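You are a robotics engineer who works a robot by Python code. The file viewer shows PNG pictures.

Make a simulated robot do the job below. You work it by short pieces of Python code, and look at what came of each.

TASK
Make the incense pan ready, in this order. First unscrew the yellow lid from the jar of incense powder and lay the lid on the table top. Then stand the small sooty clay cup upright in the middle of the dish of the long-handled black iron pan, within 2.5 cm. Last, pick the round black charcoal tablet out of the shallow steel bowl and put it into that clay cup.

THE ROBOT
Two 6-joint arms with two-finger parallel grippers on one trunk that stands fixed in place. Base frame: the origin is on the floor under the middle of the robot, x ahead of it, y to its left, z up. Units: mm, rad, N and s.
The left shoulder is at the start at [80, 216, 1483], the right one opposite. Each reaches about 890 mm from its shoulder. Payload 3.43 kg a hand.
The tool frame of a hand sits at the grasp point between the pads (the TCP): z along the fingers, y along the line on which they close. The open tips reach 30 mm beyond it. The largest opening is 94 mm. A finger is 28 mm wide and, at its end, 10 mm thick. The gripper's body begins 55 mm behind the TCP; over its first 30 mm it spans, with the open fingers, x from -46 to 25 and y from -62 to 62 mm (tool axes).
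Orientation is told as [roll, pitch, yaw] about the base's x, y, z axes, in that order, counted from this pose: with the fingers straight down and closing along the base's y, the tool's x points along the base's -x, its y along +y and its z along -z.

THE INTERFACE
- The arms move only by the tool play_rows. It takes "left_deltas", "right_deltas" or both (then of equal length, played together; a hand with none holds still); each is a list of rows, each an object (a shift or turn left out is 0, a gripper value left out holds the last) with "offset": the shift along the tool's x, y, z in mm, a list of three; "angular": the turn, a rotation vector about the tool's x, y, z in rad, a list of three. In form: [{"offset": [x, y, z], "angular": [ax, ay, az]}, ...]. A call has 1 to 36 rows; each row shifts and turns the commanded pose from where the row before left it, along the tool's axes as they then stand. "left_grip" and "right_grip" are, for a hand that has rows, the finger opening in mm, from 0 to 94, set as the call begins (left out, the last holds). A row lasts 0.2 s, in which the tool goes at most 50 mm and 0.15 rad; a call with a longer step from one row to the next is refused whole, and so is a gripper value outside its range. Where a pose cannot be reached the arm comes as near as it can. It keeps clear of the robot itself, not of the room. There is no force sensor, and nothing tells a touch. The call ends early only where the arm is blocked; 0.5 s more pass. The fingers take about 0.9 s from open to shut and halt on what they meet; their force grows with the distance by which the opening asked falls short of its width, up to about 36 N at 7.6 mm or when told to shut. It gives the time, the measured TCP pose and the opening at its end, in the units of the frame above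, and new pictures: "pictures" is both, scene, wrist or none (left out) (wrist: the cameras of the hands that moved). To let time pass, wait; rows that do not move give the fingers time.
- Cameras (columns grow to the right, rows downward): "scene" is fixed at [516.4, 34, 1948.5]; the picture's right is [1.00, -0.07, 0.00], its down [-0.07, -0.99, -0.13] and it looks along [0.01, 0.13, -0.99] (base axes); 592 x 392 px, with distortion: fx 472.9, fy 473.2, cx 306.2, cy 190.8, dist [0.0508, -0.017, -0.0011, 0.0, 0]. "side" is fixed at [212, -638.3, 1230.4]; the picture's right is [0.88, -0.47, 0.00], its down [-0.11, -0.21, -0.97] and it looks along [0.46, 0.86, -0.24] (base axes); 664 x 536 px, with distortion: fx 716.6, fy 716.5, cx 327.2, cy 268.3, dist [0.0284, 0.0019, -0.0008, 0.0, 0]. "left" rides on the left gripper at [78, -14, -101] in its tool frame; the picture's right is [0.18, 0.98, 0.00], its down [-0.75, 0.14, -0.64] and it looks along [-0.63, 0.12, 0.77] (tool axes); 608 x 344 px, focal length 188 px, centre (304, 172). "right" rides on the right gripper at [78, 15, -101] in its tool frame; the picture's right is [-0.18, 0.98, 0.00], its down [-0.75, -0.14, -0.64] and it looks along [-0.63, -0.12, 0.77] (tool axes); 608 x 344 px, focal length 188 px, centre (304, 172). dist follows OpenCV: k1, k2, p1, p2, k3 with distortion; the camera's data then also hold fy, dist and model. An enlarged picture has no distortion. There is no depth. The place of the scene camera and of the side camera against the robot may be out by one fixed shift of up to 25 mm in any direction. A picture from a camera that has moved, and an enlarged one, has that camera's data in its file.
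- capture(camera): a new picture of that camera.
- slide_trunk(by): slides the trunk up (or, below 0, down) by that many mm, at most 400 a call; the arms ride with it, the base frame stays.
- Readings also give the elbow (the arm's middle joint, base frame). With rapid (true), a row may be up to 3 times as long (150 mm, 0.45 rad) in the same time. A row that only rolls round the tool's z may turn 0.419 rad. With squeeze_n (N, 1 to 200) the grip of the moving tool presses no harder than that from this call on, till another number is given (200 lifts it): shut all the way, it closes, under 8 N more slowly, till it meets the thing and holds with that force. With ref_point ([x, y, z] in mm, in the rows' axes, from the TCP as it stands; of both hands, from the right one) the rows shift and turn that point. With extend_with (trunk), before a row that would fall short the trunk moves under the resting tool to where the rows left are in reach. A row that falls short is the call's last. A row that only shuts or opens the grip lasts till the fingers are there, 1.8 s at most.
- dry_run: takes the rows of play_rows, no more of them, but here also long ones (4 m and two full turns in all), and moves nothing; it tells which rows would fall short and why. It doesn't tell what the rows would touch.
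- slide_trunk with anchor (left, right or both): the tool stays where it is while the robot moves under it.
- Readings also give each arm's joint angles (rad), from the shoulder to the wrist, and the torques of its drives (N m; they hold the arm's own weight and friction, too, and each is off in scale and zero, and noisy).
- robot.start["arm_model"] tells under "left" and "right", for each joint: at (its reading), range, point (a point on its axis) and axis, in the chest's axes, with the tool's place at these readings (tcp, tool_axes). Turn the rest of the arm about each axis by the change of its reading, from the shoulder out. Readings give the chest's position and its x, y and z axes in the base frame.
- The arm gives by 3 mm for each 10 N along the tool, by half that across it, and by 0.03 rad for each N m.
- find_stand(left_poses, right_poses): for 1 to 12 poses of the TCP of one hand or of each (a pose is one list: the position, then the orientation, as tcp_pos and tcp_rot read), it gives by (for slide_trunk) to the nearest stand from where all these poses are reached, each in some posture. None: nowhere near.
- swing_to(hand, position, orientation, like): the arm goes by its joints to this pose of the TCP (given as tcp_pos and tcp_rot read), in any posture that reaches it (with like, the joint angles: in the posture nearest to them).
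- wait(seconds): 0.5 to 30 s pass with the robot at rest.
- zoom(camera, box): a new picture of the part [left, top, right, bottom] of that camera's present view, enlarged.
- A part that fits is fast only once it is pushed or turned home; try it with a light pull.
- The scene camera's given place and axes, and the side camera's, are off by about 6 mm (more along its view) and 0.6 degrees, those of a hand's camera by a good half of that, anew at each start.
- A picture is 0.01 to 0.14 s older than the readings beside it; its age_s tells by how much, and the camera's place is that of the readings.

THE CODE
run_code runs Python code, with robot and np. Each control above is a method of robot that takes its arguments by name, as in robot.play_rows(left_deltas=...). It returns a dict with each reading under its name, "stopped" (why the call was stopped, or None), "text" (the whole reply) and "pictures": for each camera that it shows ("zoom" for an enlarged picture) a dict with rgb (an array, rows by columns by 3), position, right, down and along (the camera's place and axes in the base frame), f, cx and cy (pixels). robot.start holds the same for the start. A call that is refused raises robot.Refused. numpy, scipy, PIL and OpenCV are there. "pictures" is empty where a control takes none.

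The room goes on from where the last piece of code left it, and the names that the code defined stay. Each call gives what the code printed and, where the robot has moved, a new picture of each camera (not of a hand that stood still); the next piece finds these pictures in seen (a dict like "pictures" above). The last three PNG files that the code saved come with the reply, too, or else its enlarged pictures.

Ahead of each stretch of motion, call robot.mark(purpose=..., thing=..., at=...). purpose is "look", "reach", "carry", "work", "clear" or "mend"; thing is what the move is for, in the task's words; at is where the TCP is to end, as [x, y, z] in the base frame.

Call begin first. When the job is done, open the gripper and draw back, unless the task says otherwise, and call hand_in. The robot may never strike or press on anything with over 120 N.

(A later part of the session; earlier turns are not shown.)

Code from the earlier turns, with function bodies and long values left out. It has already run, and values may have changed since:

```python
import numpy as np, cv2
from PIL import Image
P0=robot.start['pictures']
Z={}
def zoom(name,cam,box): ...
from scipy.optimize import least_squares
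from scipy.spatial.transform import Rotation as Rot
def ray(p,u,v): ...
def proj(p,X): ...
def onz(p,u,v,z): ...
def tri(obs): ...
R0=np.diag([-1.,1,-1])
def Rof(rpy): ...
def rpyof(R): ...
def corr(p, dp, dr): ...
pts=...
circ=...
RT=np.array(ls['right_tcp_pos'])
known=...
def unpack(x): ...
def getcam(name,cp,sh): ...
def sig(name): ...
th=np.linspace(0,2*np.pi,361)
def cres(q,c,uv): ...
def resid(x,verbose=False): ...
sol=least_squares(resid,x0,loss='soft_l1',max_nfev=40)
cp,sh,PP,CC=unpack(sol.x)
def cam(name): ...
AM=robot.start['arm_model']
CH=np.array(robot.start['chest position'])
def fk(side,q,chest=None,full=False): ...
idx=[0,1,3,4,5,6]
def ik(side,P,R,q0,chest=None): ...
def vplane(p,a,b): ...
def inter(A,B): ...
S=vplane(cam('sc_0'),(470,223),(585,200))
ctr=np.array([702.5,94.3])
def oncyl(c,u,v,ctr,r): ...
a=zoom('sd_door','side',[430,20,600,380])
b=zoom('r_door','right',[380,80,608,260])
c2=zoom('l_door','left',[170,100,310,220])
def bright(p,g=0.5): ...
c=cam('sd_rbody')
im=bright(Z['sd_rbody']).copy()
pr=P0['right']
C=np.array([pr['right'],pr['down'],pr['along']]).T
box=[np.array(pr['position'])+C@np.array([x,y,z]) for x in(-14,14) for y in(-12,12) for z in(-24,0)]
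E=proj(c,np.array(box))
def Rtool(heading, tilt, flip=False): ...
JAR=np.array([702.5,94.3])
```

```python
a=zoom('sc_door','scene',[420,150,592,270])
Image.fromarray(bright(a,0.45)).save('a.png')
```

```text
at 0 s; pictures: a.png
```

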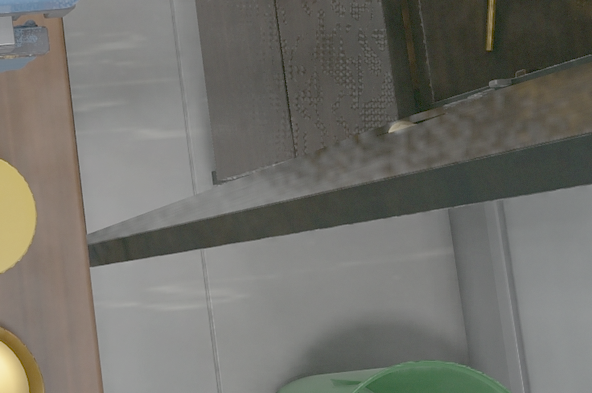

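```python
for s,t,u in ((((90,245),(590,132)),((391,450),(408,60)),((297,60),(608,262))),(((92,266),(590,183)),((404,450),(426,50)),((280,62),(608,300)))):
    print(inter(vplane(cam('sc_door'),*s),vplane(cam('sd_door'),*t)),inter(vplane(cam('sc_door'),*s),vplane(cam('r_door'),*u)))
```

```text
[831.023  78.874] [827.831  78.403]
[834.057  62.815] [831.139  62.534]
at 0 s; pictures: none, as the robot has not moved
```

```python
from scipy.spatial import cKDTree
def boxpts(lo,hi,st=5):
    ax=[np.linspace(a,b,max(2,int((b-a)/st)+1)) for a,b in zip(lo,hi)]
    G=np.stack(np.meshgrid(*ax,indexing='ij'),-1).reshape(-1,3)
    m=((np.abs(G-lo)<1e-6)|(np.abs(G-hi)<1e-6)).any(1);return G[m]
def cylpts(r,z0,z1,st=8):
    a=np.linspace(0,2*np.pi,int(2*np.pi*r/st),endpoint=False)
    return np.array([[r*np.cos(t),r*np.sin(t),z] for t in a for z in np.linspace(z0,z1,max(2,int((z1-z0)/st)))])
def handpts(side,op):
    h=op/2;L=[]
    for s in(1,-1):
        for lo,hi in(([-14,h,5],[14,h+10,30]),([-15,h,-55],[15,h+15,5])):
            B=boxpts(np.array(lo,float),np.array(hi,float),3);B[:,1]*=s;L.append(B)
    L.append(boxpts(np.array([-20,-60,-75.]),np.array([20,60,-55.])))
    L.append(boxpts(np.array([-25,-52,-108.]),np.array([25,52,-75.])))
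    L.append(boxpts(np.array([-46,-20,-108.]),np.array([-20,20,-55.])))
    L.append(cylpts(42,-170,-108));L.append(cylpts(52,-255,-170))
    sg=1 if side=='right' else -1
    C=np.array([[-0.18*sg,0.98,0],[-0.75,-0.14*sg,-0.64],[-0.63,-0.12*sg,0.77]]).T
    L.append(boxpts(np.array([-14,-12,-24.]),np.array([14,12,0.]),4)@C.T+[78,15*sg,-101])
    return np.vstack(L)
TZ=904.5
OBS={'jar':('c',702.5,94.3,41.7,993.5),'brass':('c',703,-16.3,47.5,931),'bowl':('c',702.7,-141.2,47.5,931.6),'tumbler':('c',582.2,-72,37,993),
 'pan':('c',610.2,384.2,68,963),'handle':('b',598,621,112,330,944),'door':('b',829,1200,60,100,1800),'spoon':('b',578,625,15,162,918),
 'tongs':('b',478,525,-135,82,926),'lighter':('b',395,440,-180,60,935),'camphor':('c',580,-175,31,945),'match':('b',435,478,180,240,922),'table':('b',372,795,-199,546,TZ),'cup':('c',570,184.5,21.5,925)}
def odist(X,o):
    if o[0]=='c': dh=np.hypot(X[:,0]-o[1],X[:,1]-o[2])-o[3]
    else:
        dx=np.maximum(o[1]-X[:,0],X[:,0]-o[2]);dy=np.maximum(o[3]-X[:,1],X[:,1]-o[4])
        dh=np.where((dx>0)&(dy>0),np.hypot(dx,dy),np.maximum(dx,dy))
    dz=X[:,2]-o[-1]
    return np.where((dh>0)&(dz>0),np.hypot(dh,dz),np.maximum(dh,dz)).min()
def clear(side,poses,op,lim=40):
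    H=handpts(side,op);out={}
    for P,R in poses:
        X=H@R.T+P
        for k,o in OBS.items(): out[k]=min(out.get(k,1e9),odist(X,o))
    return {k:round(float(v),1) for k,v in out.items() if v<lim}
def hh(lp,rp,lo,ro):
    A=handpts('left',lo);B=handpts('right',ro)
    return round(float(min(cKDTree(A@a[1].T+a[0]).query(B@b[1].T+b[0])[0].min() for a,b in zip(lp,rp))),1)
def torows(poses):
    rows=[]
    for (p0,r0),(p1,r1) in zip(poses[:-1],poses[1:]):
        rows.append({'offset':(r0.T@(p1-p0)).tolist(),'angular':Rot.from_matrix(r0.T@r1).as_rotvec().tolist()})
    return rows
def rowmax(rows): return round(max(np.linalg.norm(r['offset']) for r in rows),1),round(max(np.linalg.norm(r['angular']) for r in rows),3)
def ease(n,k=3):
    w=np.minimum(np.minimum(np.arange(1,n+1),np.arange(n,0,-1)),k).astype(float)
    return np.r_[0,np.cumsum(w)/w.sum()]
last=robot.start
def pose(side,r=None):
    r=last if r is None else r
    return np.array(r[side+'_tcp_pos'],float),Rof(r[side+'_tcp_rot'])
def line(a,b,s):
    rv=Rot.from_matrix(b[1]@a[1].T).as_rotvec()
    return [(a[0]+(b[0]-a[0])*t,Rot.from_rotvec(rv*t).as_matrix()@a[1]) for t in s]
DZ=77
RH=Rtool(10,75,True);PH=np.r_[JAR,947]-19*RH[:,2]
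Ppre=PH-65*RH[:,2]+[0,0,DZ]
q0=np.array(last['right_joint angles'])
q1,e=ik('right',Ppre,RH,[-.59,.42,0,1,-1.25,-.42,-1.8]);print(q1,e)
N=28;s=ease(N)
jp=[fk('right',q0+(q1-q0)*t) for t in s]
print(np.array([p for p,_ in jp]).round()[::3])
a=pose('right')
rp=[(a[0]+(Ppre-a[0])*t,r) for t,(p,r) in zip(s,jp)]
rp[0]=a;rp[-1]=(Ppre,RH)
q=q0
for P,R in rp[::2]:
    q,e=ik('right',P,R,q);print(q.round(2),round(e,1))
a=pose('left');PL=np.r_[JAR,1050+DZ]
lp=[(a[0]+(PL-a[0])*t,Rtool(-177*t,0)) for t in s];lp[0]=a
print(rowmax(torows(rp)),rowmax(torows(lp)),clear('right',rp,94),clear('left',lp,94),hh(lp,rp,94,94))
print('hold',clear('right',line((Ppre-[0,0,DZ],RH),(PH,RH),np.linspace(0,1,8)),94))
sw=[(np.r_[JAR,1010],Rtool(y,0)) for y in range(-177,160,10)]
print('sweep',hh(sw,[(PH,RH)]*len(sw),79,83),hh(sw,[(PH,RH)]*len(sw),94,83),clear('left',sw,94))
print(robot.dry_run(left_deltas=torows(lp),right_deltas=torows(rp))['text'])
```

```text
[-0.646  0.227  0.     1.337 -1.046 -0.532 -2.03 ] 5.413055240225211e-13
[[ 683. -216. 1163.]
 [ 691. -202. 1140.]
 [ 701. -180. 1111.]
 [ 708. -156. 1089.]
 [ 711. -129. 1074.]
 [ 710.  -97. 1064.]
 [ 702.  -59. 1059.]
 [ 686.  -16. 1055.]
 [ 660.   31. 1051.]
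 [ 627.   75. 1047.]]
[-0.    0.86  0.    1.12 -0.   -1.98  0.  ] 0.0
[-0.03  0.82  0.    1.18 -0.04 -1.97 -0.07] 0.0
[-0.1   0.75  0.    1.29 -0.13 -1.92 -0.22] 0.0
[-0.17  0.68  0.    1.36 -0.22 -1.85 -0.38] 0.0
[-0.24  0.62  0.    1.42 -0.31 -1.78 -0.54] 0.0
[-0.31  0.56  0.    1.47 -0.39 -1.68 -0.7 ] 0.0
[-0.37  0.5   0.    1.5  -0.48 -1.58 -0.86] 0.0
[-0.44  0.45  0.    1.51 -0.56 -1.47 -1.01] 0.0
[-0.49  0.4   0.    1.51 -0.63 -1.35 -1.17] 0.0
[-0.54  0.35  0.    1.5  -0.71 -1.22 -1.32] 0.0
[-0.58  0.31  0.    1.48 -0.79 -1.08 -1.48] 0.0
[-0.62  0.28  0.    1.45 -0.86 -0.93 -1.64] 0.0
[-0.64  0.25  0.    1.41 -0.93 -0.78 -1.79] 0.0
[-0.65  0.23  0.    1.36 -1.01 -0.62 -1.95] 0.0
[-0.65  0.23  0.    1.34 -1.05 -0.53 -2.03] 0.0
(np.float64(12.5), np.float64(0.143)) (np.float64(5.0), np.float64(0.119)) {'tumbler': 37.2} {'door': 23.0} 36.5
hold {'jar': 5.3, 'brass': 5.1, 'handle': 2.8, 'spoon': 3.7, 'tongs': 19.7, 'lighter': 28.5, 'table': 17.2}
sweep 8.6 6.0 {'jar': 5.3, 'door': 22.6}
every row is in reach
at 0 s; pictures: scene, side
```

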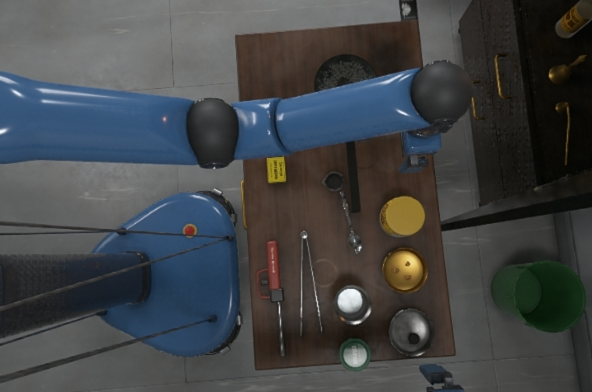

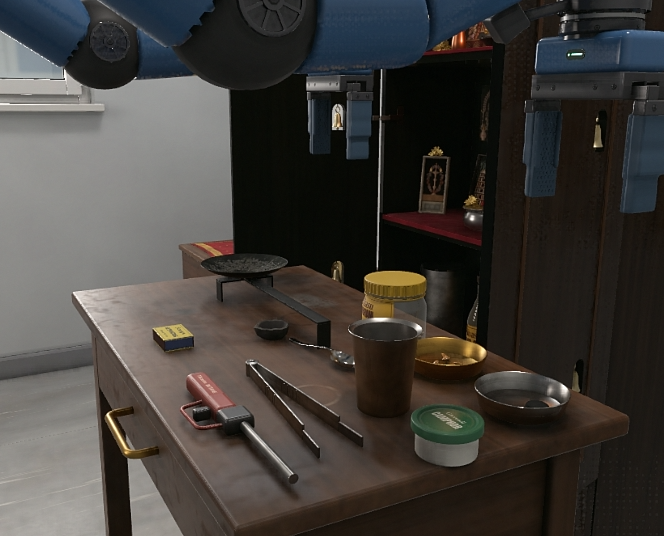

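```python
zoom('r_tab','right',[315,40,395,115]);zoom('sc_tab','scene',[380,300,440,362])
sw=[(np.r_[JAR,1010],Rtool(y,0)) for y in range(-177,160,15)]
A=handpts('left',88);tree=cKDTree(np.vstack([A@a[1].T+a[0] for a in sw]))
B=handpts('right',83)
for h in(10,16,22):
  for t in(76,73,70):
    for z0 in(945,948,951):
        R=Rtool(h,t,True);P=np.r_[JAR,z0]-19*R[:,2]
        c=clear('right',line((P-65*R[:,2],R),(P,R),np.linspace(0,1,4)),94,15);c.pop('jar')
        print(h,t,z0,c,tree.query(B@R.T+P)[0].min().round(1))
```

```text
10 76 945 {'brass': 2.8, 'handle': -0.5, 'spoon': 0.3, 'tongs': 14.3, 'table': 13.8} 10.1
10 76 948 {'brass': 5.8, 'handle': 2.5, 'spoon': 3.3} 7.2
10 76 951 {'brass': 8.8, 'handle': 5.5, 'spoon': 6.3} 4.5
10 73 945 {'brass': 3.7, 'handle': 3.5, 'spoon': 4.6} 7.8
10 73 948 {'brass': 6.7, 'handle': 6.5, 'spoon': 7.6} 4.9
10 73 951 {'brass': 9.3, 'handle': 9.5, 'spoon': 10.6} 2.1
10 70 945 {'brass': 4.7, 'handle': 7.5, 'spoon': 9.1} 5.4
10 70 948 {'brass': 7.4, 'handle': 10.5, 'spoon': 12.1} 2.9
10 70 951 {'brass': 9.2, 'handle': 12.2} 0.5
16 76 945 {'brass': 2.8, 'handle': -0.5, 'spoon': 0.3, 'tongs': 14.3, 'table': 13.8} 9.7
16 76 948 {'brass': 5.8, 'handle': 2.5, 'spoon': 3.3} 6.9
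16 76 951 {'brass': 8.8, 'handle': 5.5, 'spoon': 6.3} 4.0
16 73 945 {'brass': 3.7, 'handle': 3.5, 'spoon': 4.6} 7.3
16 73 948 {'brass': 6.7, 'handle': 6.5, 'spoon': 7.6} 4.6
16 73 951 {'brass': 9.7, 'handle': 9.5, 'spoon': 10.6} 1.8
16 70 945 {'brass': 4.7, 'handle': 7.5, 'spoon': 9.1} 5.0
16 70 948 {'brass': 7.7, 'handle': 10.5, 'spoon': 12.1} 2.2
16 70 951 {'brass': 10.4, 'handle': 13.5} 1.0
22 76 945 {'brass': 2.8, 'tumbler': 14.3, 'handle': -0.5, 'spoon': 0.3, 'tongs': 14.3, 'table': 13.8} 9.9
22 76 948 {'brass': 5.8, 'tumbler': 14.3, 'handle': 2.5, 'spoon': 3.3} 7.1
22 76 951 {'brass': 8.8, 'tumbler': 14.3, 'handle': 5.5, 'spoon': 6.3} 4.4
22 73 945 {'brass': 3.7, 'tumbler': 14.6, 'handle': 3.5, 'spoon': 4.6} 7.5
22 73 948 {'brass': 6.7, 'tumbler': 14.6, 'handle': 6.5, 'spoon': 7.6} 4.9
22 73 951 {'brass': 9.7, 'tumbler': 14.6, 'handle': 9.5, 'spoon': 10.6} 2.0
22 70 945 {'brass': 4.7, 'handle': 7.4, 'spoon': 9.1} 5.3
22 70 948 {'brass': 7.7, 'handle': 10.2, 'spoon': 12.1} 2.8
22 70 951 {'brass': 10.7, 'handle': 13.0} 0.6
at 0 s; pictures: 026_zoom.png, 027_zoom.png
```

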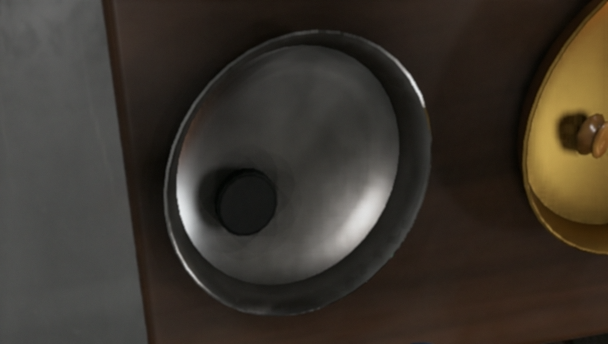

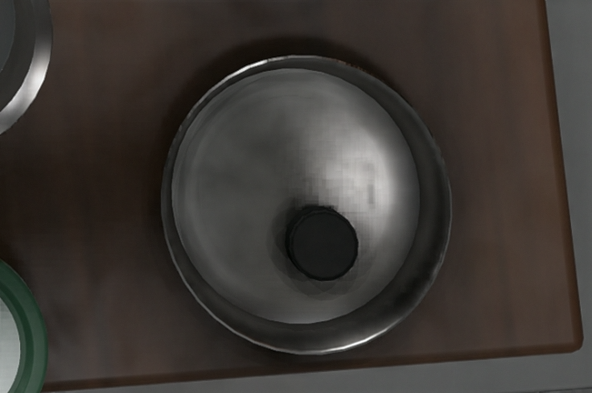

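```python
RH=Rtool(14,73,True);PH=np.r_[JAR,946.5]-19*RH[:,2]
Ppre=PH-60*RH[:,2]+[0,0,DZ]
q1,e=ik('right',Ppre,RH,[-.59,.42,0,1,-1.25,-.42,-1.8])
jp=[fk('right',q0+(q1-q0)*t) for t in s]
a=pose('right')
rp=[(a[0]+(Ppre-a[0])*t,r) for t,(p,r) in zip(s,jp)]
rp[0]=a;rp[-1]=(Ppre,RH)
print(rowmax(torows(rp)),clear('right',rp,94),hh(lp,rp,94,94))
def show(r):
    global last
    last=r
    print('stopped',r['stopped'],'t',r['t'],'chest',r['chest position'])
    for sd in('left','right'): print(sd,r[sd+'_tcp_pos'],r[sd+'_tcp_rot'],'open',r[sd+'_opening'],'q',r[sd+'_joint angles'],'tau',r[sd+'_joint torques'])
robot.mark(purpose='reach',thing='jar of incense powder and its yellow lid',at=(PL-[0,0,DZ]).tolist())
r=robot.play_rows(left_deltas=torows(lp),right_deltas=torows(rp));show(r)
ok=r['stopped'] is None and np.linalg.norm(pose('left')[0]-PL)<6 and np.linalg.norm(pose('right')[0]-Ppre)<6
print(ok,PL,Ppre,rpyof(RH))
if ok: show(robot.slide_trunk(by=-DZ))
```

```text
(np.float64(12.2), np.float64(0.143)) {'tumbler': 38.8} 34.4
stopped None t 6.0 chest [0.6, -0.4, 1482.2]
left [700.3, 93.1, 1128.8] [0.002, 0.003, -3.093] open 94.0 q [-0.195, 0.937, 0.0, 0.862, 0.0, -1.796, -2.897] tau [0.76, 23.81, 0.35, 6.57, -0.02, -0.07, 0.16]
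right [628.3, 76.2, 1046.8] [0.007, 1.274, -2.893] open 94.3 q [-0.599, 0.22, 0.0, 1.375, -0.819, -0.476, -2.276] tau [1.69, 13.48, -3.23, 5.63, -0.15, 0.78, 0.12]
True [ 702.5   94.3 1127. ] [ 629.196   76.023 1046.597] [-0.     1.274 -2.897]
stopped None t 7.5 chest [0.4, -0.2, 1405.8]
left [702.4, 94.3, 1052.1] [0.001, 0.0, -3.09] open 94.0 q [-0.194, 0.942, 0.0, 0.853, 0.0, -1.796, -2.896] tau [-0.02, 24.05, -0.18, 6.08, 0.01, 0.1, 0.06]
right [628.2, 76.3, 970.8] [-0.002, 1.276, -2.903] open 94.3 q [-0.599, 0.22, 0.0, 1.377, -0.815, -0.48, -2.276] tau [1.02, 12.84, -3.59, 5.59, -0.31, 0.75, 0.32]
at 8 s; pictures: scene, right, left, side
```

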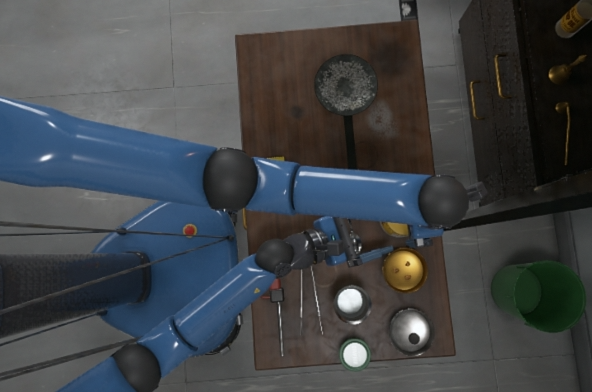

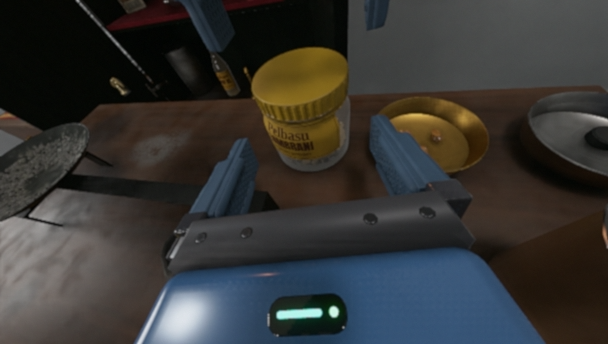

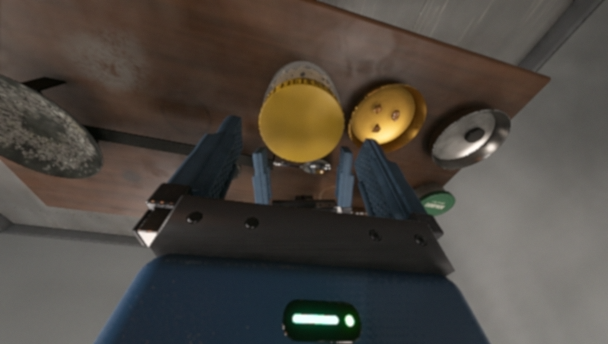

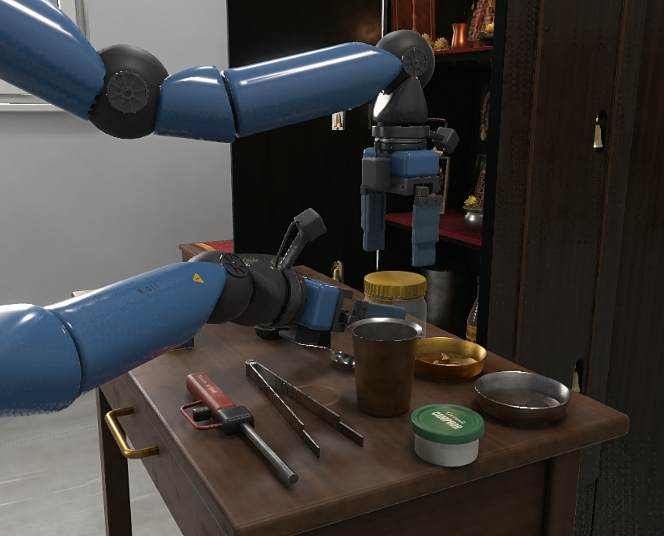

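```python
for k,n in(('left','l_1'),('right','r_1'),('side','sd_1'),('scene','sc_1')): Z[n]=seen[k]
st1=last
zoom('l_jar1','left',[200,50,440,185]);zoom('r_jar1','right',[190,40,430,176]);zoom('sd_j1','side',[290,170,460,370])
```

```text
at 8 s; pictures: 031_zoom.png, 032_zoom.png, 033_zoom.png
```

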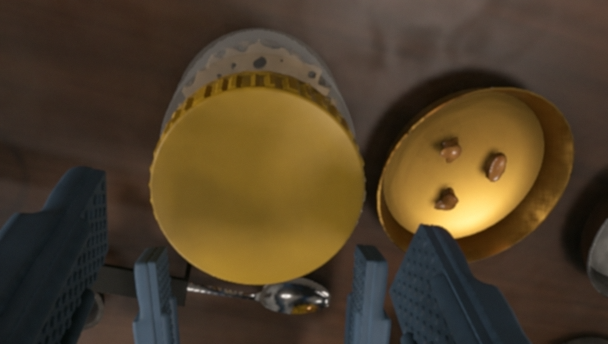

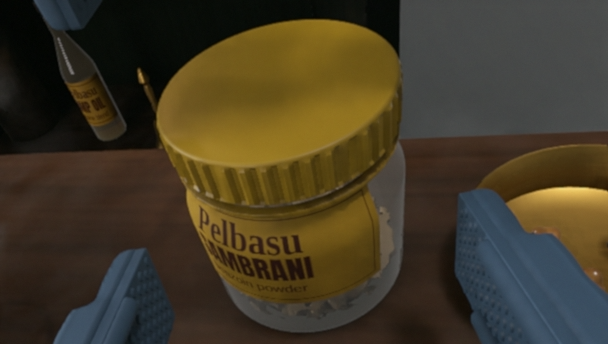

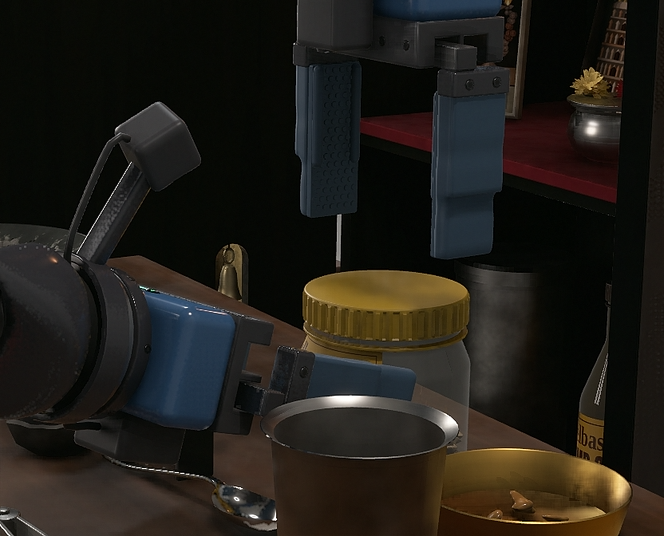

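```python
pts['lump1']+=[('l_jar1',447,199)];pts['lump2']+=[('l_jar1',450,150)];pts['lump3']+=[('l_jar1',496,166)]
pts['tablet']+=[('l_1',475.5,134),('r_1',601,135)]
pts['cFR']+=[('l_1',549.5,78)]
circ['lid']=(CC['lid'],[('sc_jar',[(343,229),(461,229),(402,171),(402,287),(443,187),(443,271)]),
        ('sd_jar',[(141,125),(471,133),(305,85),(305,165),(200,93),(420,100)]),
        ('l_jar',[(191,165),(377,222),(255,96),(315,285)]),
        ('l_jar1',[(255,87),(258,284),(154,190),(363,195)]),
        ('r_jar1',[(310,19),(160,105),(398,62),(265,163)])])
Pl,Rl=pose('left',st1)
known+=[('sd_j1',464,257,Pl+Rl@[0,57,30]),('sd_j1',332,215,Pl+Rl@[0,-47,30])]
def refit(verbose=True):
    global cp,sh,PP,CC,sol
    x0=np.r_[sol.x[:27],np.concatenate([PP[k] if k in PP else tri([(cam(n),u,v) for n,u,v in o])[0] for k,o in pts.items()]),np.concatenate([CC.get(k,c[0]) for k,c in circ.items()])]
    sol=least_squares(resid,x0,loss='soft_l1',max_nfev=30)
    if verbose: resid(sol.x,True)
    cp,sh,PP,CC=unpack(sol.x);print(cp,sh)
    for k in PP:print(k,PP[k].round(1))
    for k in CC:print(k,CC[k].round(1))
refit()
def overlay(name,curves,fn=None,g=0.7,scale=1):
    im=bright(Z[name],g).copy()
    if scale!=1: im=cv2.resize(im,None,fx=scale,fy=scale,interpolation=cv2.INTER_CUBIC)
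    c=cam(name)
    for X,col in curves:
        E=(proj(c,np.array(X))+.0)*scale
        cv2.polylines(im,[np.round(E*16).astype(np.int32)],False,col,1,cv2.LINE_AA,4)
    if fn: Image.fromarray(im).save(fn)
    return im
def ring(x,y,z,r): return np.c_[x+r*np.cos(th),y+r*np.sin(th),np.full_like(th,z)]
def tips(side,r,op):
    P,R=pose(side,r);return [([P+R@[x,s*y,30] for x,y in((-14,op/2),(14,op/2),(14,op/2+10),(-14,op/2+10),(-14,op/2))],(0,255,0)) for s in(1,-1)]
L=CC['lid'];cv=[(ring(*L),(255,0,0)),(ring(L[0],L[1],TZ,40),(0,255,255))]+tips('left',st1,94)+tips('right',st1,94)
overlay('l_jar1',cv,'a.png',scale=1.6);overlay('r_jar1',cv,'b.png',scale=1.6);_=overlay('sd_j1',cv,'c.png',scale=1.4)
```

```text
lump1 sc_bowl [0.1 0. ]
lump1 r_bowl [-0.2  0.4]
lump1 l_bowl [ 0.4 -0.1]
lump1 l_jar1 [-0.   0.5]
lump2 sc_bowl [-0.3  0.5]
lump2 r_bowl [-0.1 -0. ]
lump2 l_bowl [0.5 0.7]
lump2 l_jar1 [-0.   0.4]
lump3 sc_bowl [-0.3 -0.2]
lump3 r_bowl [ 0.1 -0.1]
lump3 l_bowl [-0.6  0. ]
lump3 l_jar1 [-0.1 -0.5]
tablet sc_bowl [-0.3  0.2]
tablet sd_bowl [-0.5  0.4]
tablet r_bowl [-0.1  0.4]
tablet l_bowl [1.1 1.4]
tablet l_1 [-0.3  1.8]
tablet r_1 [ 2.1 -0.1]
cFR sc_bowl [ 0.4 -0. ]
cFR r_bowl [ 1.  -0.1]
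cFR l_bowl [-0.7 -0.9]
cFR sd_0 [-0.1 -0.4]
cFR l_1 [ 0.3 -0.8]
cFL sc_pan [-0.3 -0.3]
cFL l_0 [-0.5  0. ]
cFL sd_mid [0.1 0.2]
cNR sc_0 [-0.  -0.5]
cNR sd_0 [0.1 0.3]
cNL sc_0 [-0.2 -0.2]
cNL sd_0 [0.2 0.7]
hL sc_jar [0.7 0.2]
hL sd_cup [-0.4  0. ]
hR sc_jar [ 0.  -0.4]
hR sd_cup [0.1 0.1]
hR l_0 [-0.2 -0.2]
piv sc_jar [-0.6 -0.2]
piv sd_cup [0.3 0. ]
cuptip sc_jar [-0.4 -0.1]
cuptip sd_cup [0.2 0. ]
cup sc_jar [-0.2 -0.1]
cup sd_cup [ 0.1 -0. ]
lid sc_jar [ 0.3  0.1 -0.4 -0.   0.4 -0.3]
lid sd_jar [ 0.4  1.2  0.  -0.5 -0.2 -0.3]
lid l_jar [-0.2  0.6 -0.6  0.8]
lid l_jar1 [-0.5  0.3 -1.5 -2.6]
lid r_jar1 [0.4 0.3 0.5 0.4]
bowl sc_bowl [-0.  -0.7 -0.6 -0. ]
bowl sd_bowl [-0.2 -0.  -0.2  0. ]
bowl r_bowl [-0.1  0.8  0.2  0.8]
pan sc_pan [-0.5  0.7 -0.7  0.4 -0.1]
pan sd_pan [-0.5  0.4 -0.  -0.1]
pan l_pan [-0.1 -0.7 -0.4  0.5  1.6]
known sd_lgrip [0.5 0.8]
known sd_lgrip [0.3 0.3]
known sd_rgrip [ 0.  -0.3]
known sd_rgrip [0.9 0. ]
known sd_j1 [ 0.5 -0.4]
known sd_j1 [ 0.5 -0.3]
{'scene': (array([-2.106, -1.303,  1.263]), array([ 0.003, -0.016, -0.   ])), 'side': (array([ 3.02 ,  0.494, -2.38 ]), array([ 0.   , -0.008,  0.001])), 'left': (array([-2.242, -3.482, -0.991]), array([-0.016,  0.011,  0.002])), 'right': (array([-3.237,  0.192, -4.539]), array([-0.01 ,  0.003, -0.003]))} [-1.026 -6.726 -7.027]
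lump1 [685.5 -14.  917.8]
lump2 [711.1  -1.6 918.8]
lump3 [708.8 -30.  916.3]
tablet [ 708.8 -155.1  919.6]
cFR [ 794.  -196.1  903.5]
cFL [788.8 547.6 904.9]
cNR [ 374.2 -196.8  905.1]
cNL [370.1 544.5 905. ]
hL [599.  113.2 944.5]
hR [618.7 114.6 944.2]
piv [495.3  74.2 926.9]
cuptip [541.9 184.8 926.6]
cup [568.7 185.1 926.2]
lid [700.8  94.8 994.   38.7]
bowl [ 702.9 -139.3  931.2   47.2]
pan [608.  384.1 964.7  67.9]
at 8 s; pictures: a.png, b.png, c.png
```

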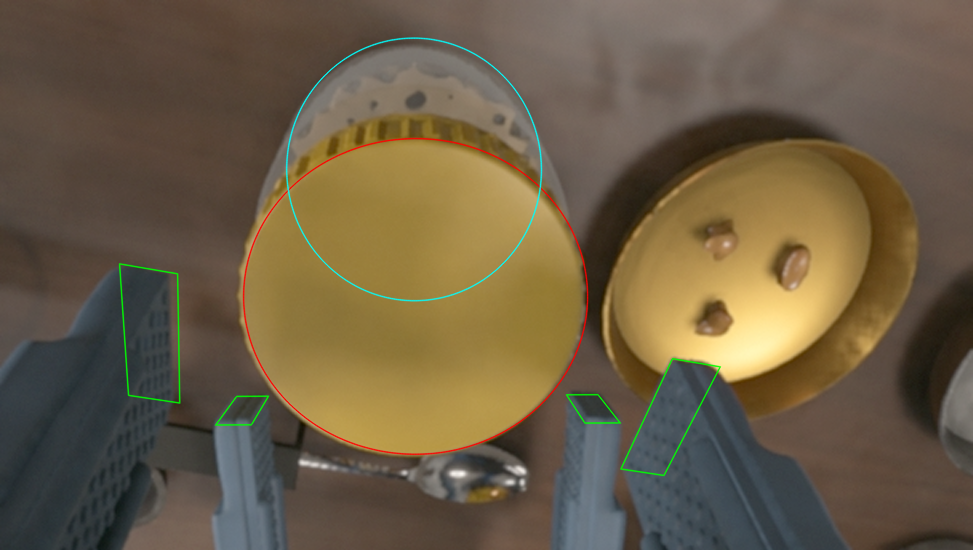

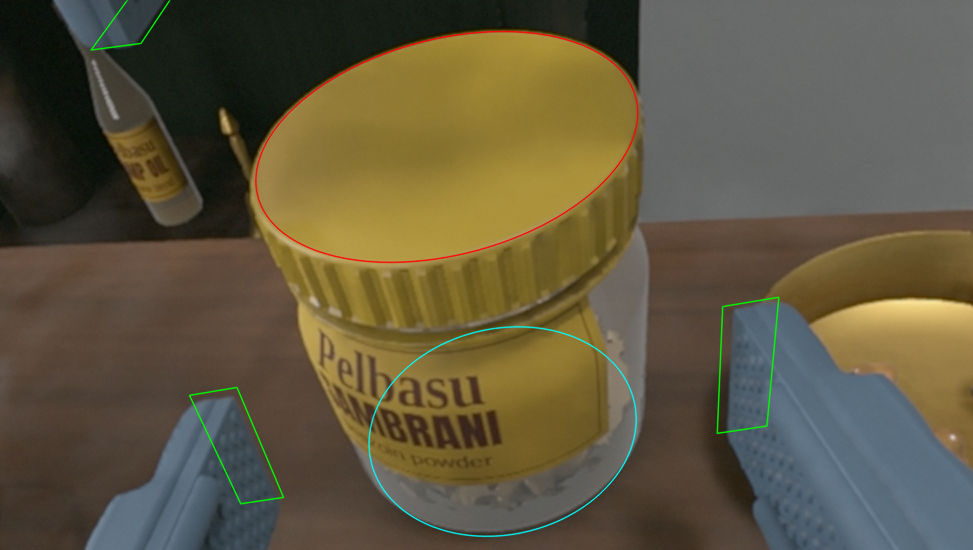

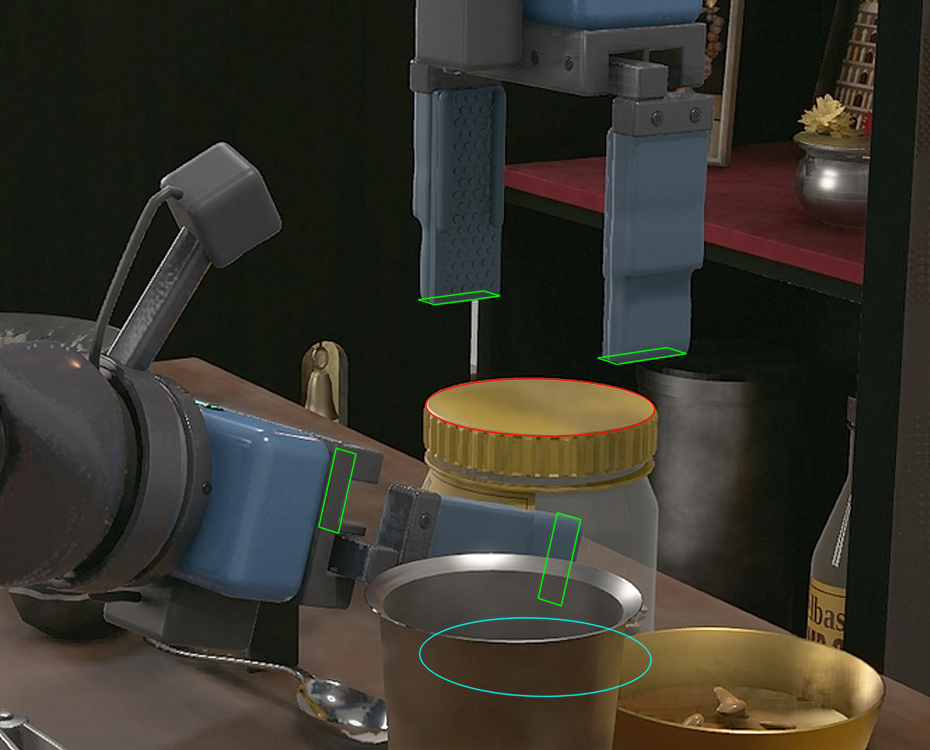

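```python
JAR=np.array([701.3,94.7])
PH=np.r_[JAR,946.5]-19*RH[:,2]
RL=Rtool(-177,0);PL=np.r_[JAR,1010.3]
cmdR=(Ppre-[0,0,DZ],RH)
s=ease(6,2)
rp=line(pose('right'),(PH,RH),s);lp=line(pose('left'),(PL,RL),s)
print(robot.dry_run(left_deltas=torows(lp),right_deltas=torows(rp))['text'])
robot.mark(purpose='reach',thing='jar of incense powder and its yellow lid',at=PL.tolist())
show(robot.play_rows(left_deltas=torows(lp),right_deltas=torows(rp)))
print(PL,PH)
zoom('sd_j2','side',[300,200,460,370]);zoom('r_jar2','right',[190,40,430,220]);zoom('l_jar2','left',[190,60,440,220])
```

```text
every row is in reach
stopped None t 9.3 chest [-0.8, -1.2, 1405.5]
left [699.8, 93.1, 1010.6] [0.001, 0.002, -3.09] open 94.0 q [-0.197, 0.927, 0.0, 0.752, 0.0, -1.679, -2.894] tau [-0.46, 23.25, -0.14, 7.37, -0.01, -0.1, -0.1]
right [682.6, 88.2, 952.2] [-0.016, 1.27, -2.906] open 94.3 q [-0.555, 0.396, 0.0, 1.059, -0.977, -0.349, -2.096] tau [1.55, 15.31, -3.08, 4.41, -0.3, 0.35, 0.19]
[ 701.3   94.7 1010.3] [683.67   90.304 952.055]
at 9 s; pictures: scene, right, left, side, 036_zoom.png, 037_zoom.png, 038_zoom.png
```

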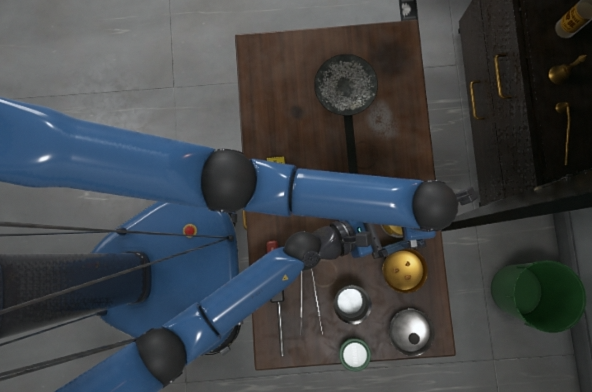

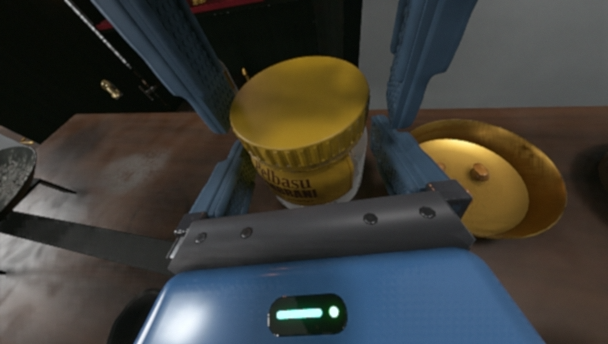

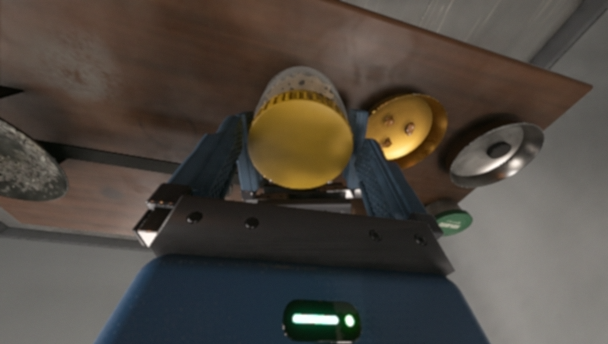

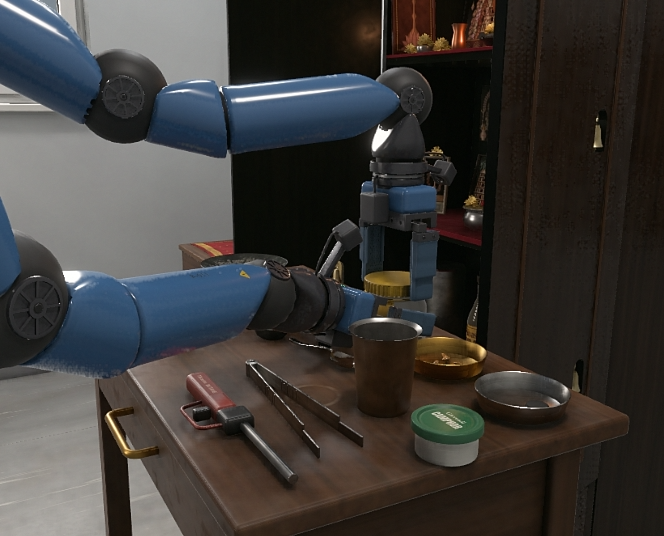

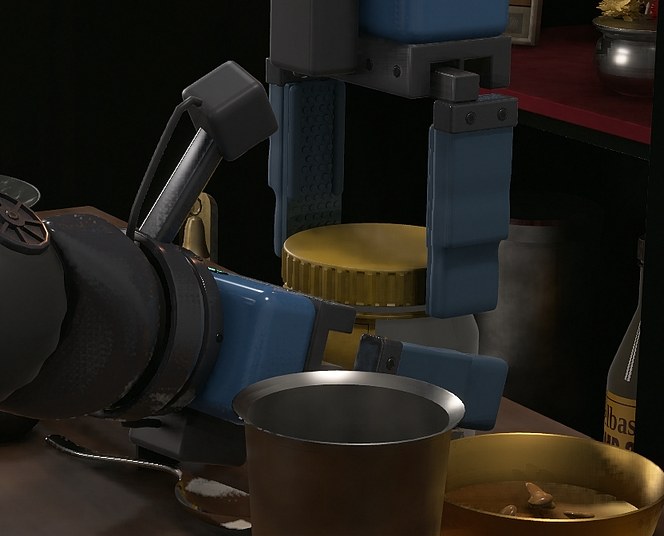

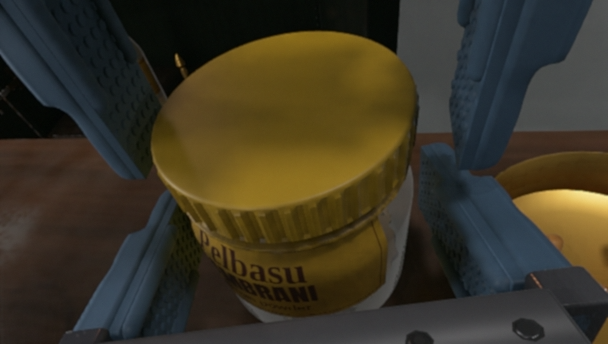

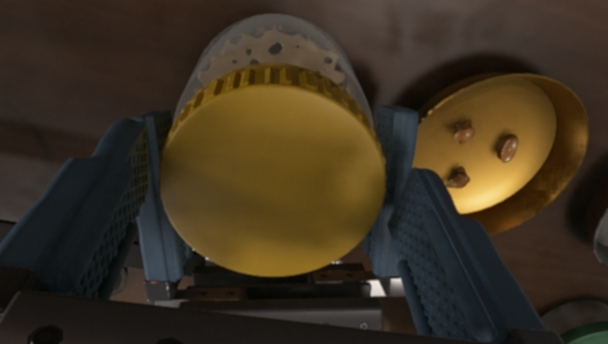

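```python
robot.mark(purpose='reach',thing='jar of incense powder and its yellow lid',at=PL.tolist())
show(robot.play_rows(left_deltas=[{}],right_deltas=[{}],left_grip=0,right_grip=0))
zoom('sd_j3','side',[330,240,460,350]);zoom('r_jar3','right',[190,40,430,220])
rows=[{'angular':[0,0,-0.3]}]*19
print(robot.dry_run(left_deltas=rows)['text'])
```

```text
stopped None t 10.7 chest [-0.9, -0.0, 1405.7]
left [699.2, 92.2, 1009.8] [-0.003, 0.003, -3.095] open 76.6 q [-0.195, 0.927, 0.0, 0.754, -0.003, -1.681, -2.899] tau [-2.27, 24.35, 0.16, 5.23, 0.41, 0.35, 0.07]
right [682.1, 89.3, 951.8] [-0.019, 1.271, -2.91] open 81.2 q [-0.555, 0.398, 0.0, 1.059, -0.983, -0.349, -2.089] tau [0.62, 14.72, -2.79, 4.58, 0.01, 0.58, 0.07]
every row is in reach
at 11 s; pictures: scene, right, left, side, 041_zoom.png, 042_zoom.png
```

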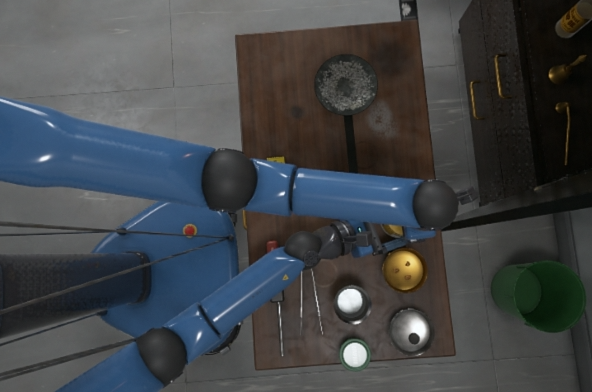

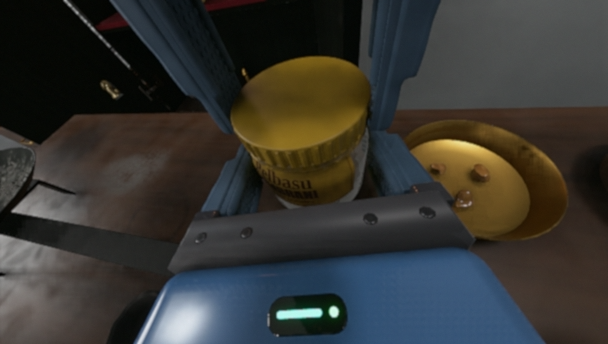

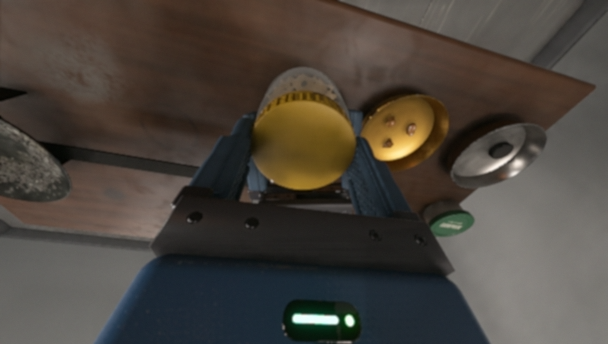

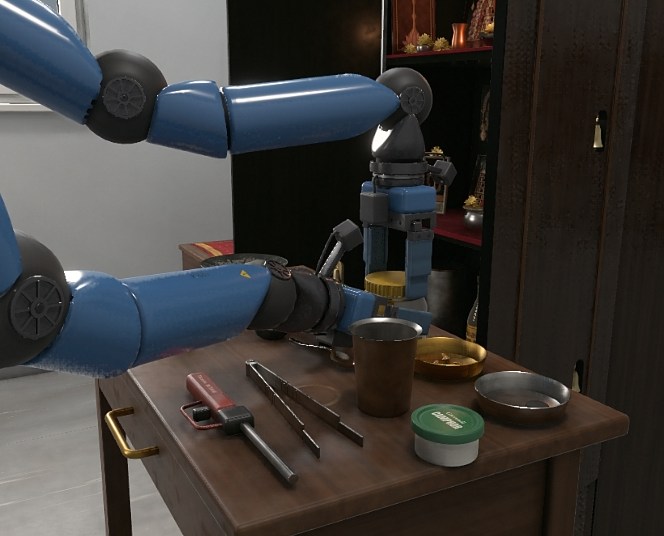

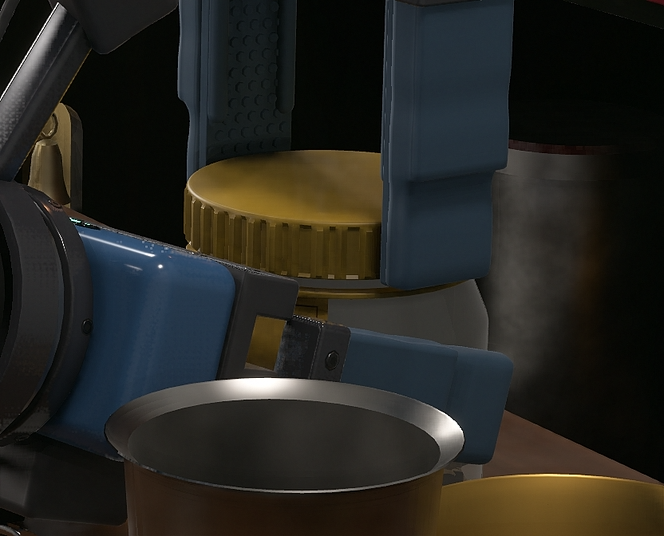

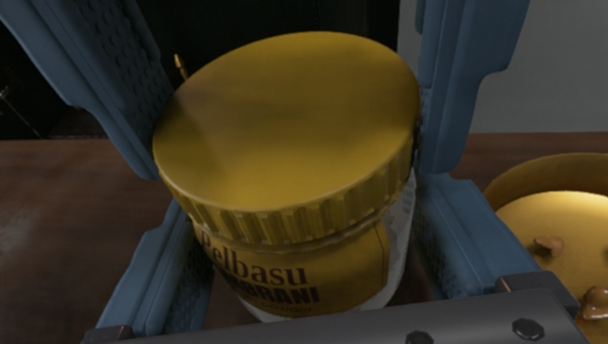

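```python
robot.mark(purpose='work',thing='yellow lid',at=PL.tolist())
rows=[{'angular':[0,0,-a],'offset':[0,0,-a*3/6.28]} for a in (0.06,0.12,0.145,0.145,0.145,0.145)]
show(robot.play_rows(left_deltas=rows))
zoom('sd_j4','side',[330,240,460,350]);zoom('r_jar4','right',[190,40,430,220])
```

```text
stopped None t 12.3 chest [-1.2, -0.3, 1405.7]
left [698.8, 91.8, 1010.2] [-0.003, 0.004, -2.333] open 76.6 q [-0.195, 0.925, 0.0, 0.757, -0.003, -1.682, -2.136] tau [-1.06, 23.98, 1.18, 5.98, 0.26, -0.12, 0.0]
right [681.7, 89.2, 951.8] [-0.015, 1.271, -2.902] open 81.2 q [-0.553, 0.396, 0.0, 1.061, -0.977, -0.346, -2.098] tau [-0.1, 14.07, -3.05, 4.14, 0.17, 0.48, 0.05]
at 12 s; pictures: scene, left, side, 046_zoom.png, 047_zoom.png
```

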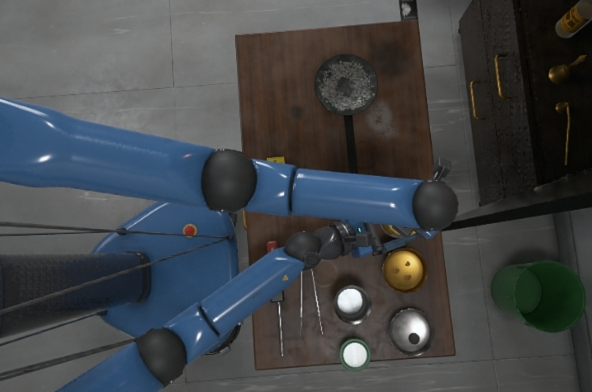

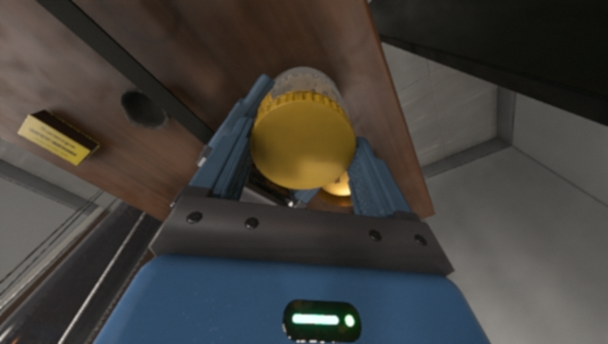

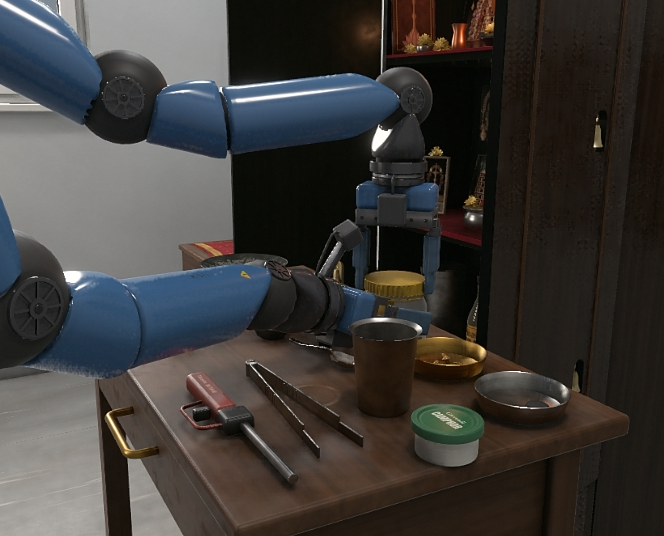

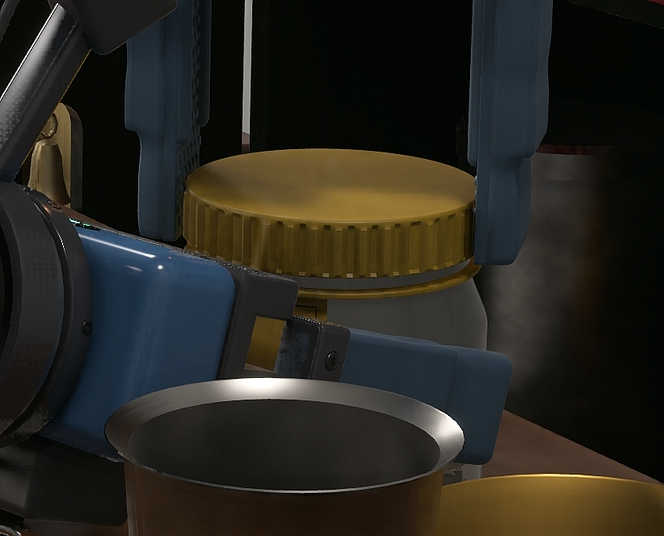

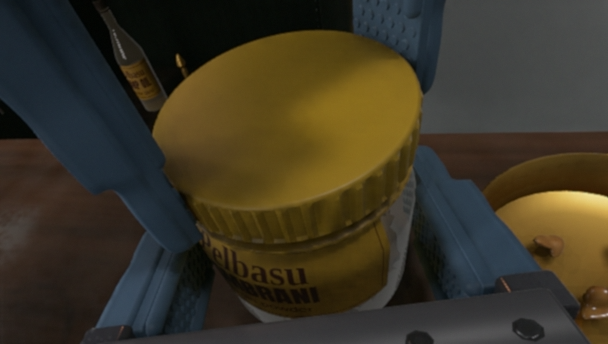

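```python
Z['l_2']=seen['left'];zoom('l_cup2','left',[90,60,210,160]);st2=last
robot.mark(purpose='work',thing='yellow lid',at=(PL+[0,0,3.5]).tolist())
A=[0.08]+[0.1485]*33+[0.08]
print(sum(A))
rows=[{'angular':[0,0,-a],'offset':[0,0,-a*3.6/6.28]} for a in A]
show(robot.play_rows(left_deltas=rows))
zoom('sd_j5','side',[330,240,460,350]);zoom('r_jar5','right',[190,40,430,220])
```

```text
5.060499999999999
stopped None t 19.6 chest [-0.8, 0.1, 1405.5]
left [699.8, 93.3, 1013.7] [0.0, -0.003, 2.737] open 76.6 q [-0.194, 0.935, 0.0, 0.745, 0.0, -1.684, 2.932] tau [-0.43, 25.28, 0.21, 6.45, 0.05, 0.82, -0.02]
right [681.8, 89.4, 951.8] [-0.013, 1.268, -2.903] open 81.2 q [-0.555, 0.4, 0.0, 1.058, -0.976, -0.351, -2.098] tau [0.56, 14.34, -3.33, 4.46, 0.0, 0.51, 0.14]
at 20 s; pictures: scene, left, side, 049_zoom.png, 051_zoom.png, 052_zoom.png
```

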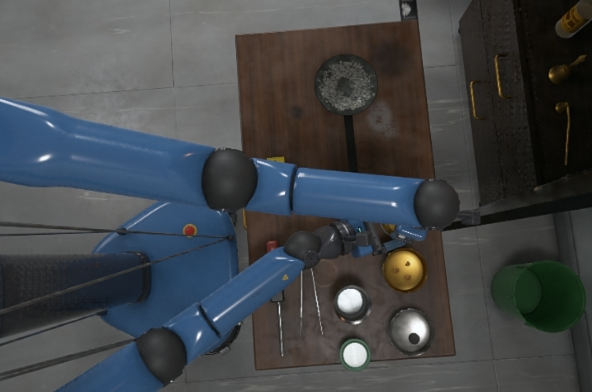

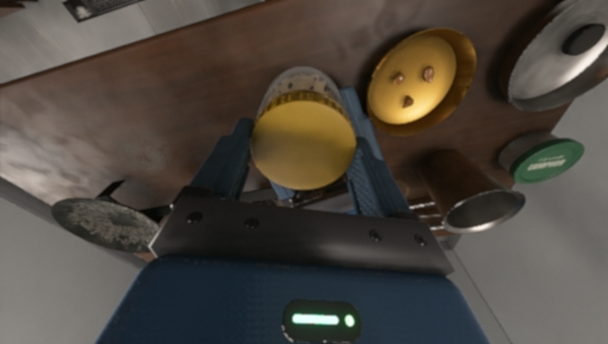

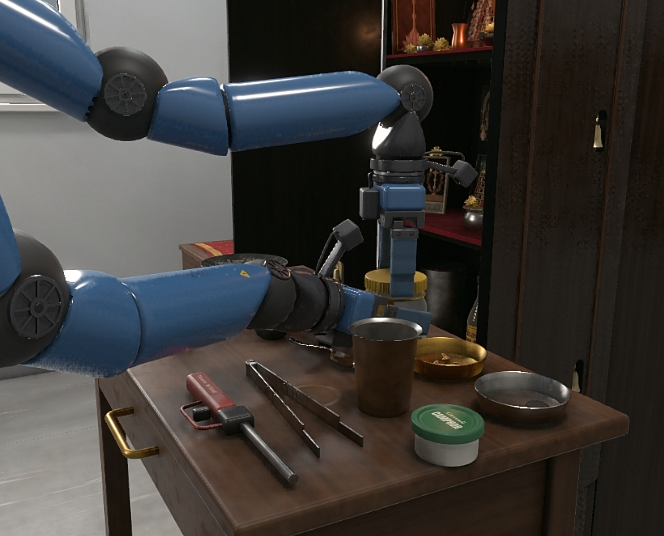

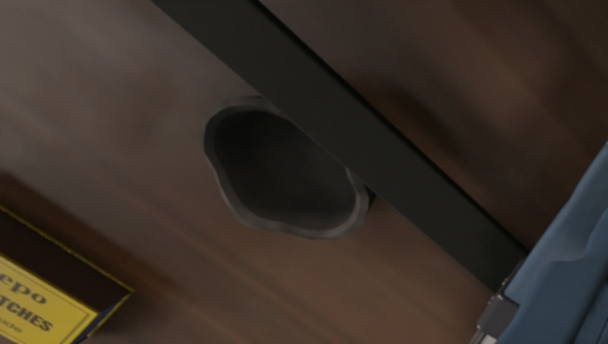

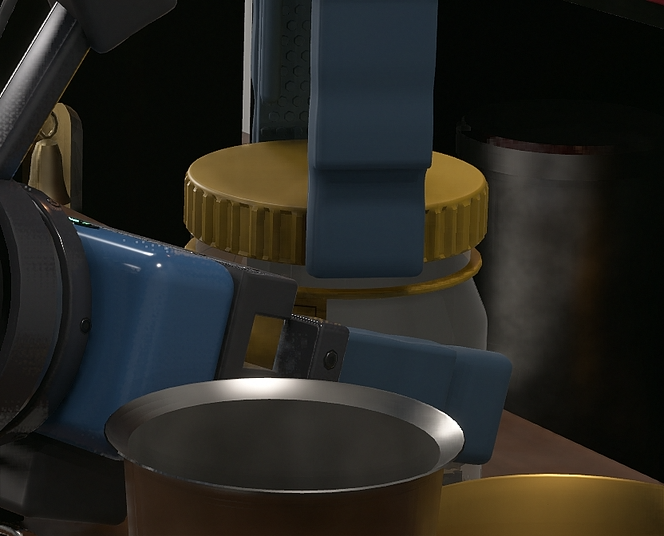

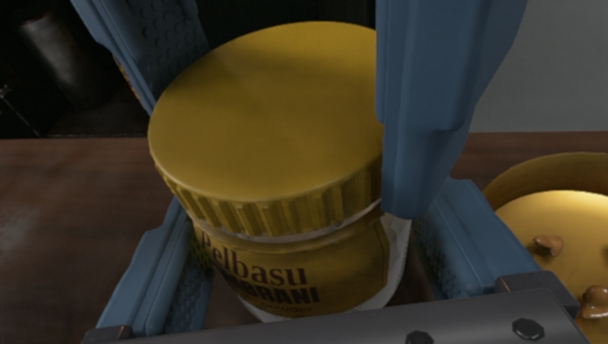

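```python
Z['l_3']=seen['left']
robot.mark(purpose='work',thing='yellow lid',at=(PL+[0,0,7.5]).tolist())
show(robot.play_rows(left_deltas=[{'offset':[0,0,-2]}]*2))
zoom('sd_j6','side',[330,240,460,350]);zoom('r_jar6','right',[190,40,430,220])
```

```text
stopped None t 20.3 chest [-0.3, -0.2, 1405.5]
left [700.0, 93.1, 1018.2] [0.001, -0.002, 2.734] open 76.6 q [-0.194, 0.93, 0.0, 0.771, 0.0, -1.702, 2.927] tau [0.41, 23.35, -0.59, 6.65, -0.02, 0.04, -0.12]
right [681.8, 89.4, 951.8] [-0.01, 1.269, -2.903] open 81.2 q [-0.555, 0.398, 0.0, 1.059, -0.979, -0.353, -2.096] tau [0.34, 13.26, -2.81, 4.19, -0.04, 0.4, 0.11]
at 20 s; pictures: scene, left, side, 055_zoom.png, 056_zoom.png
```

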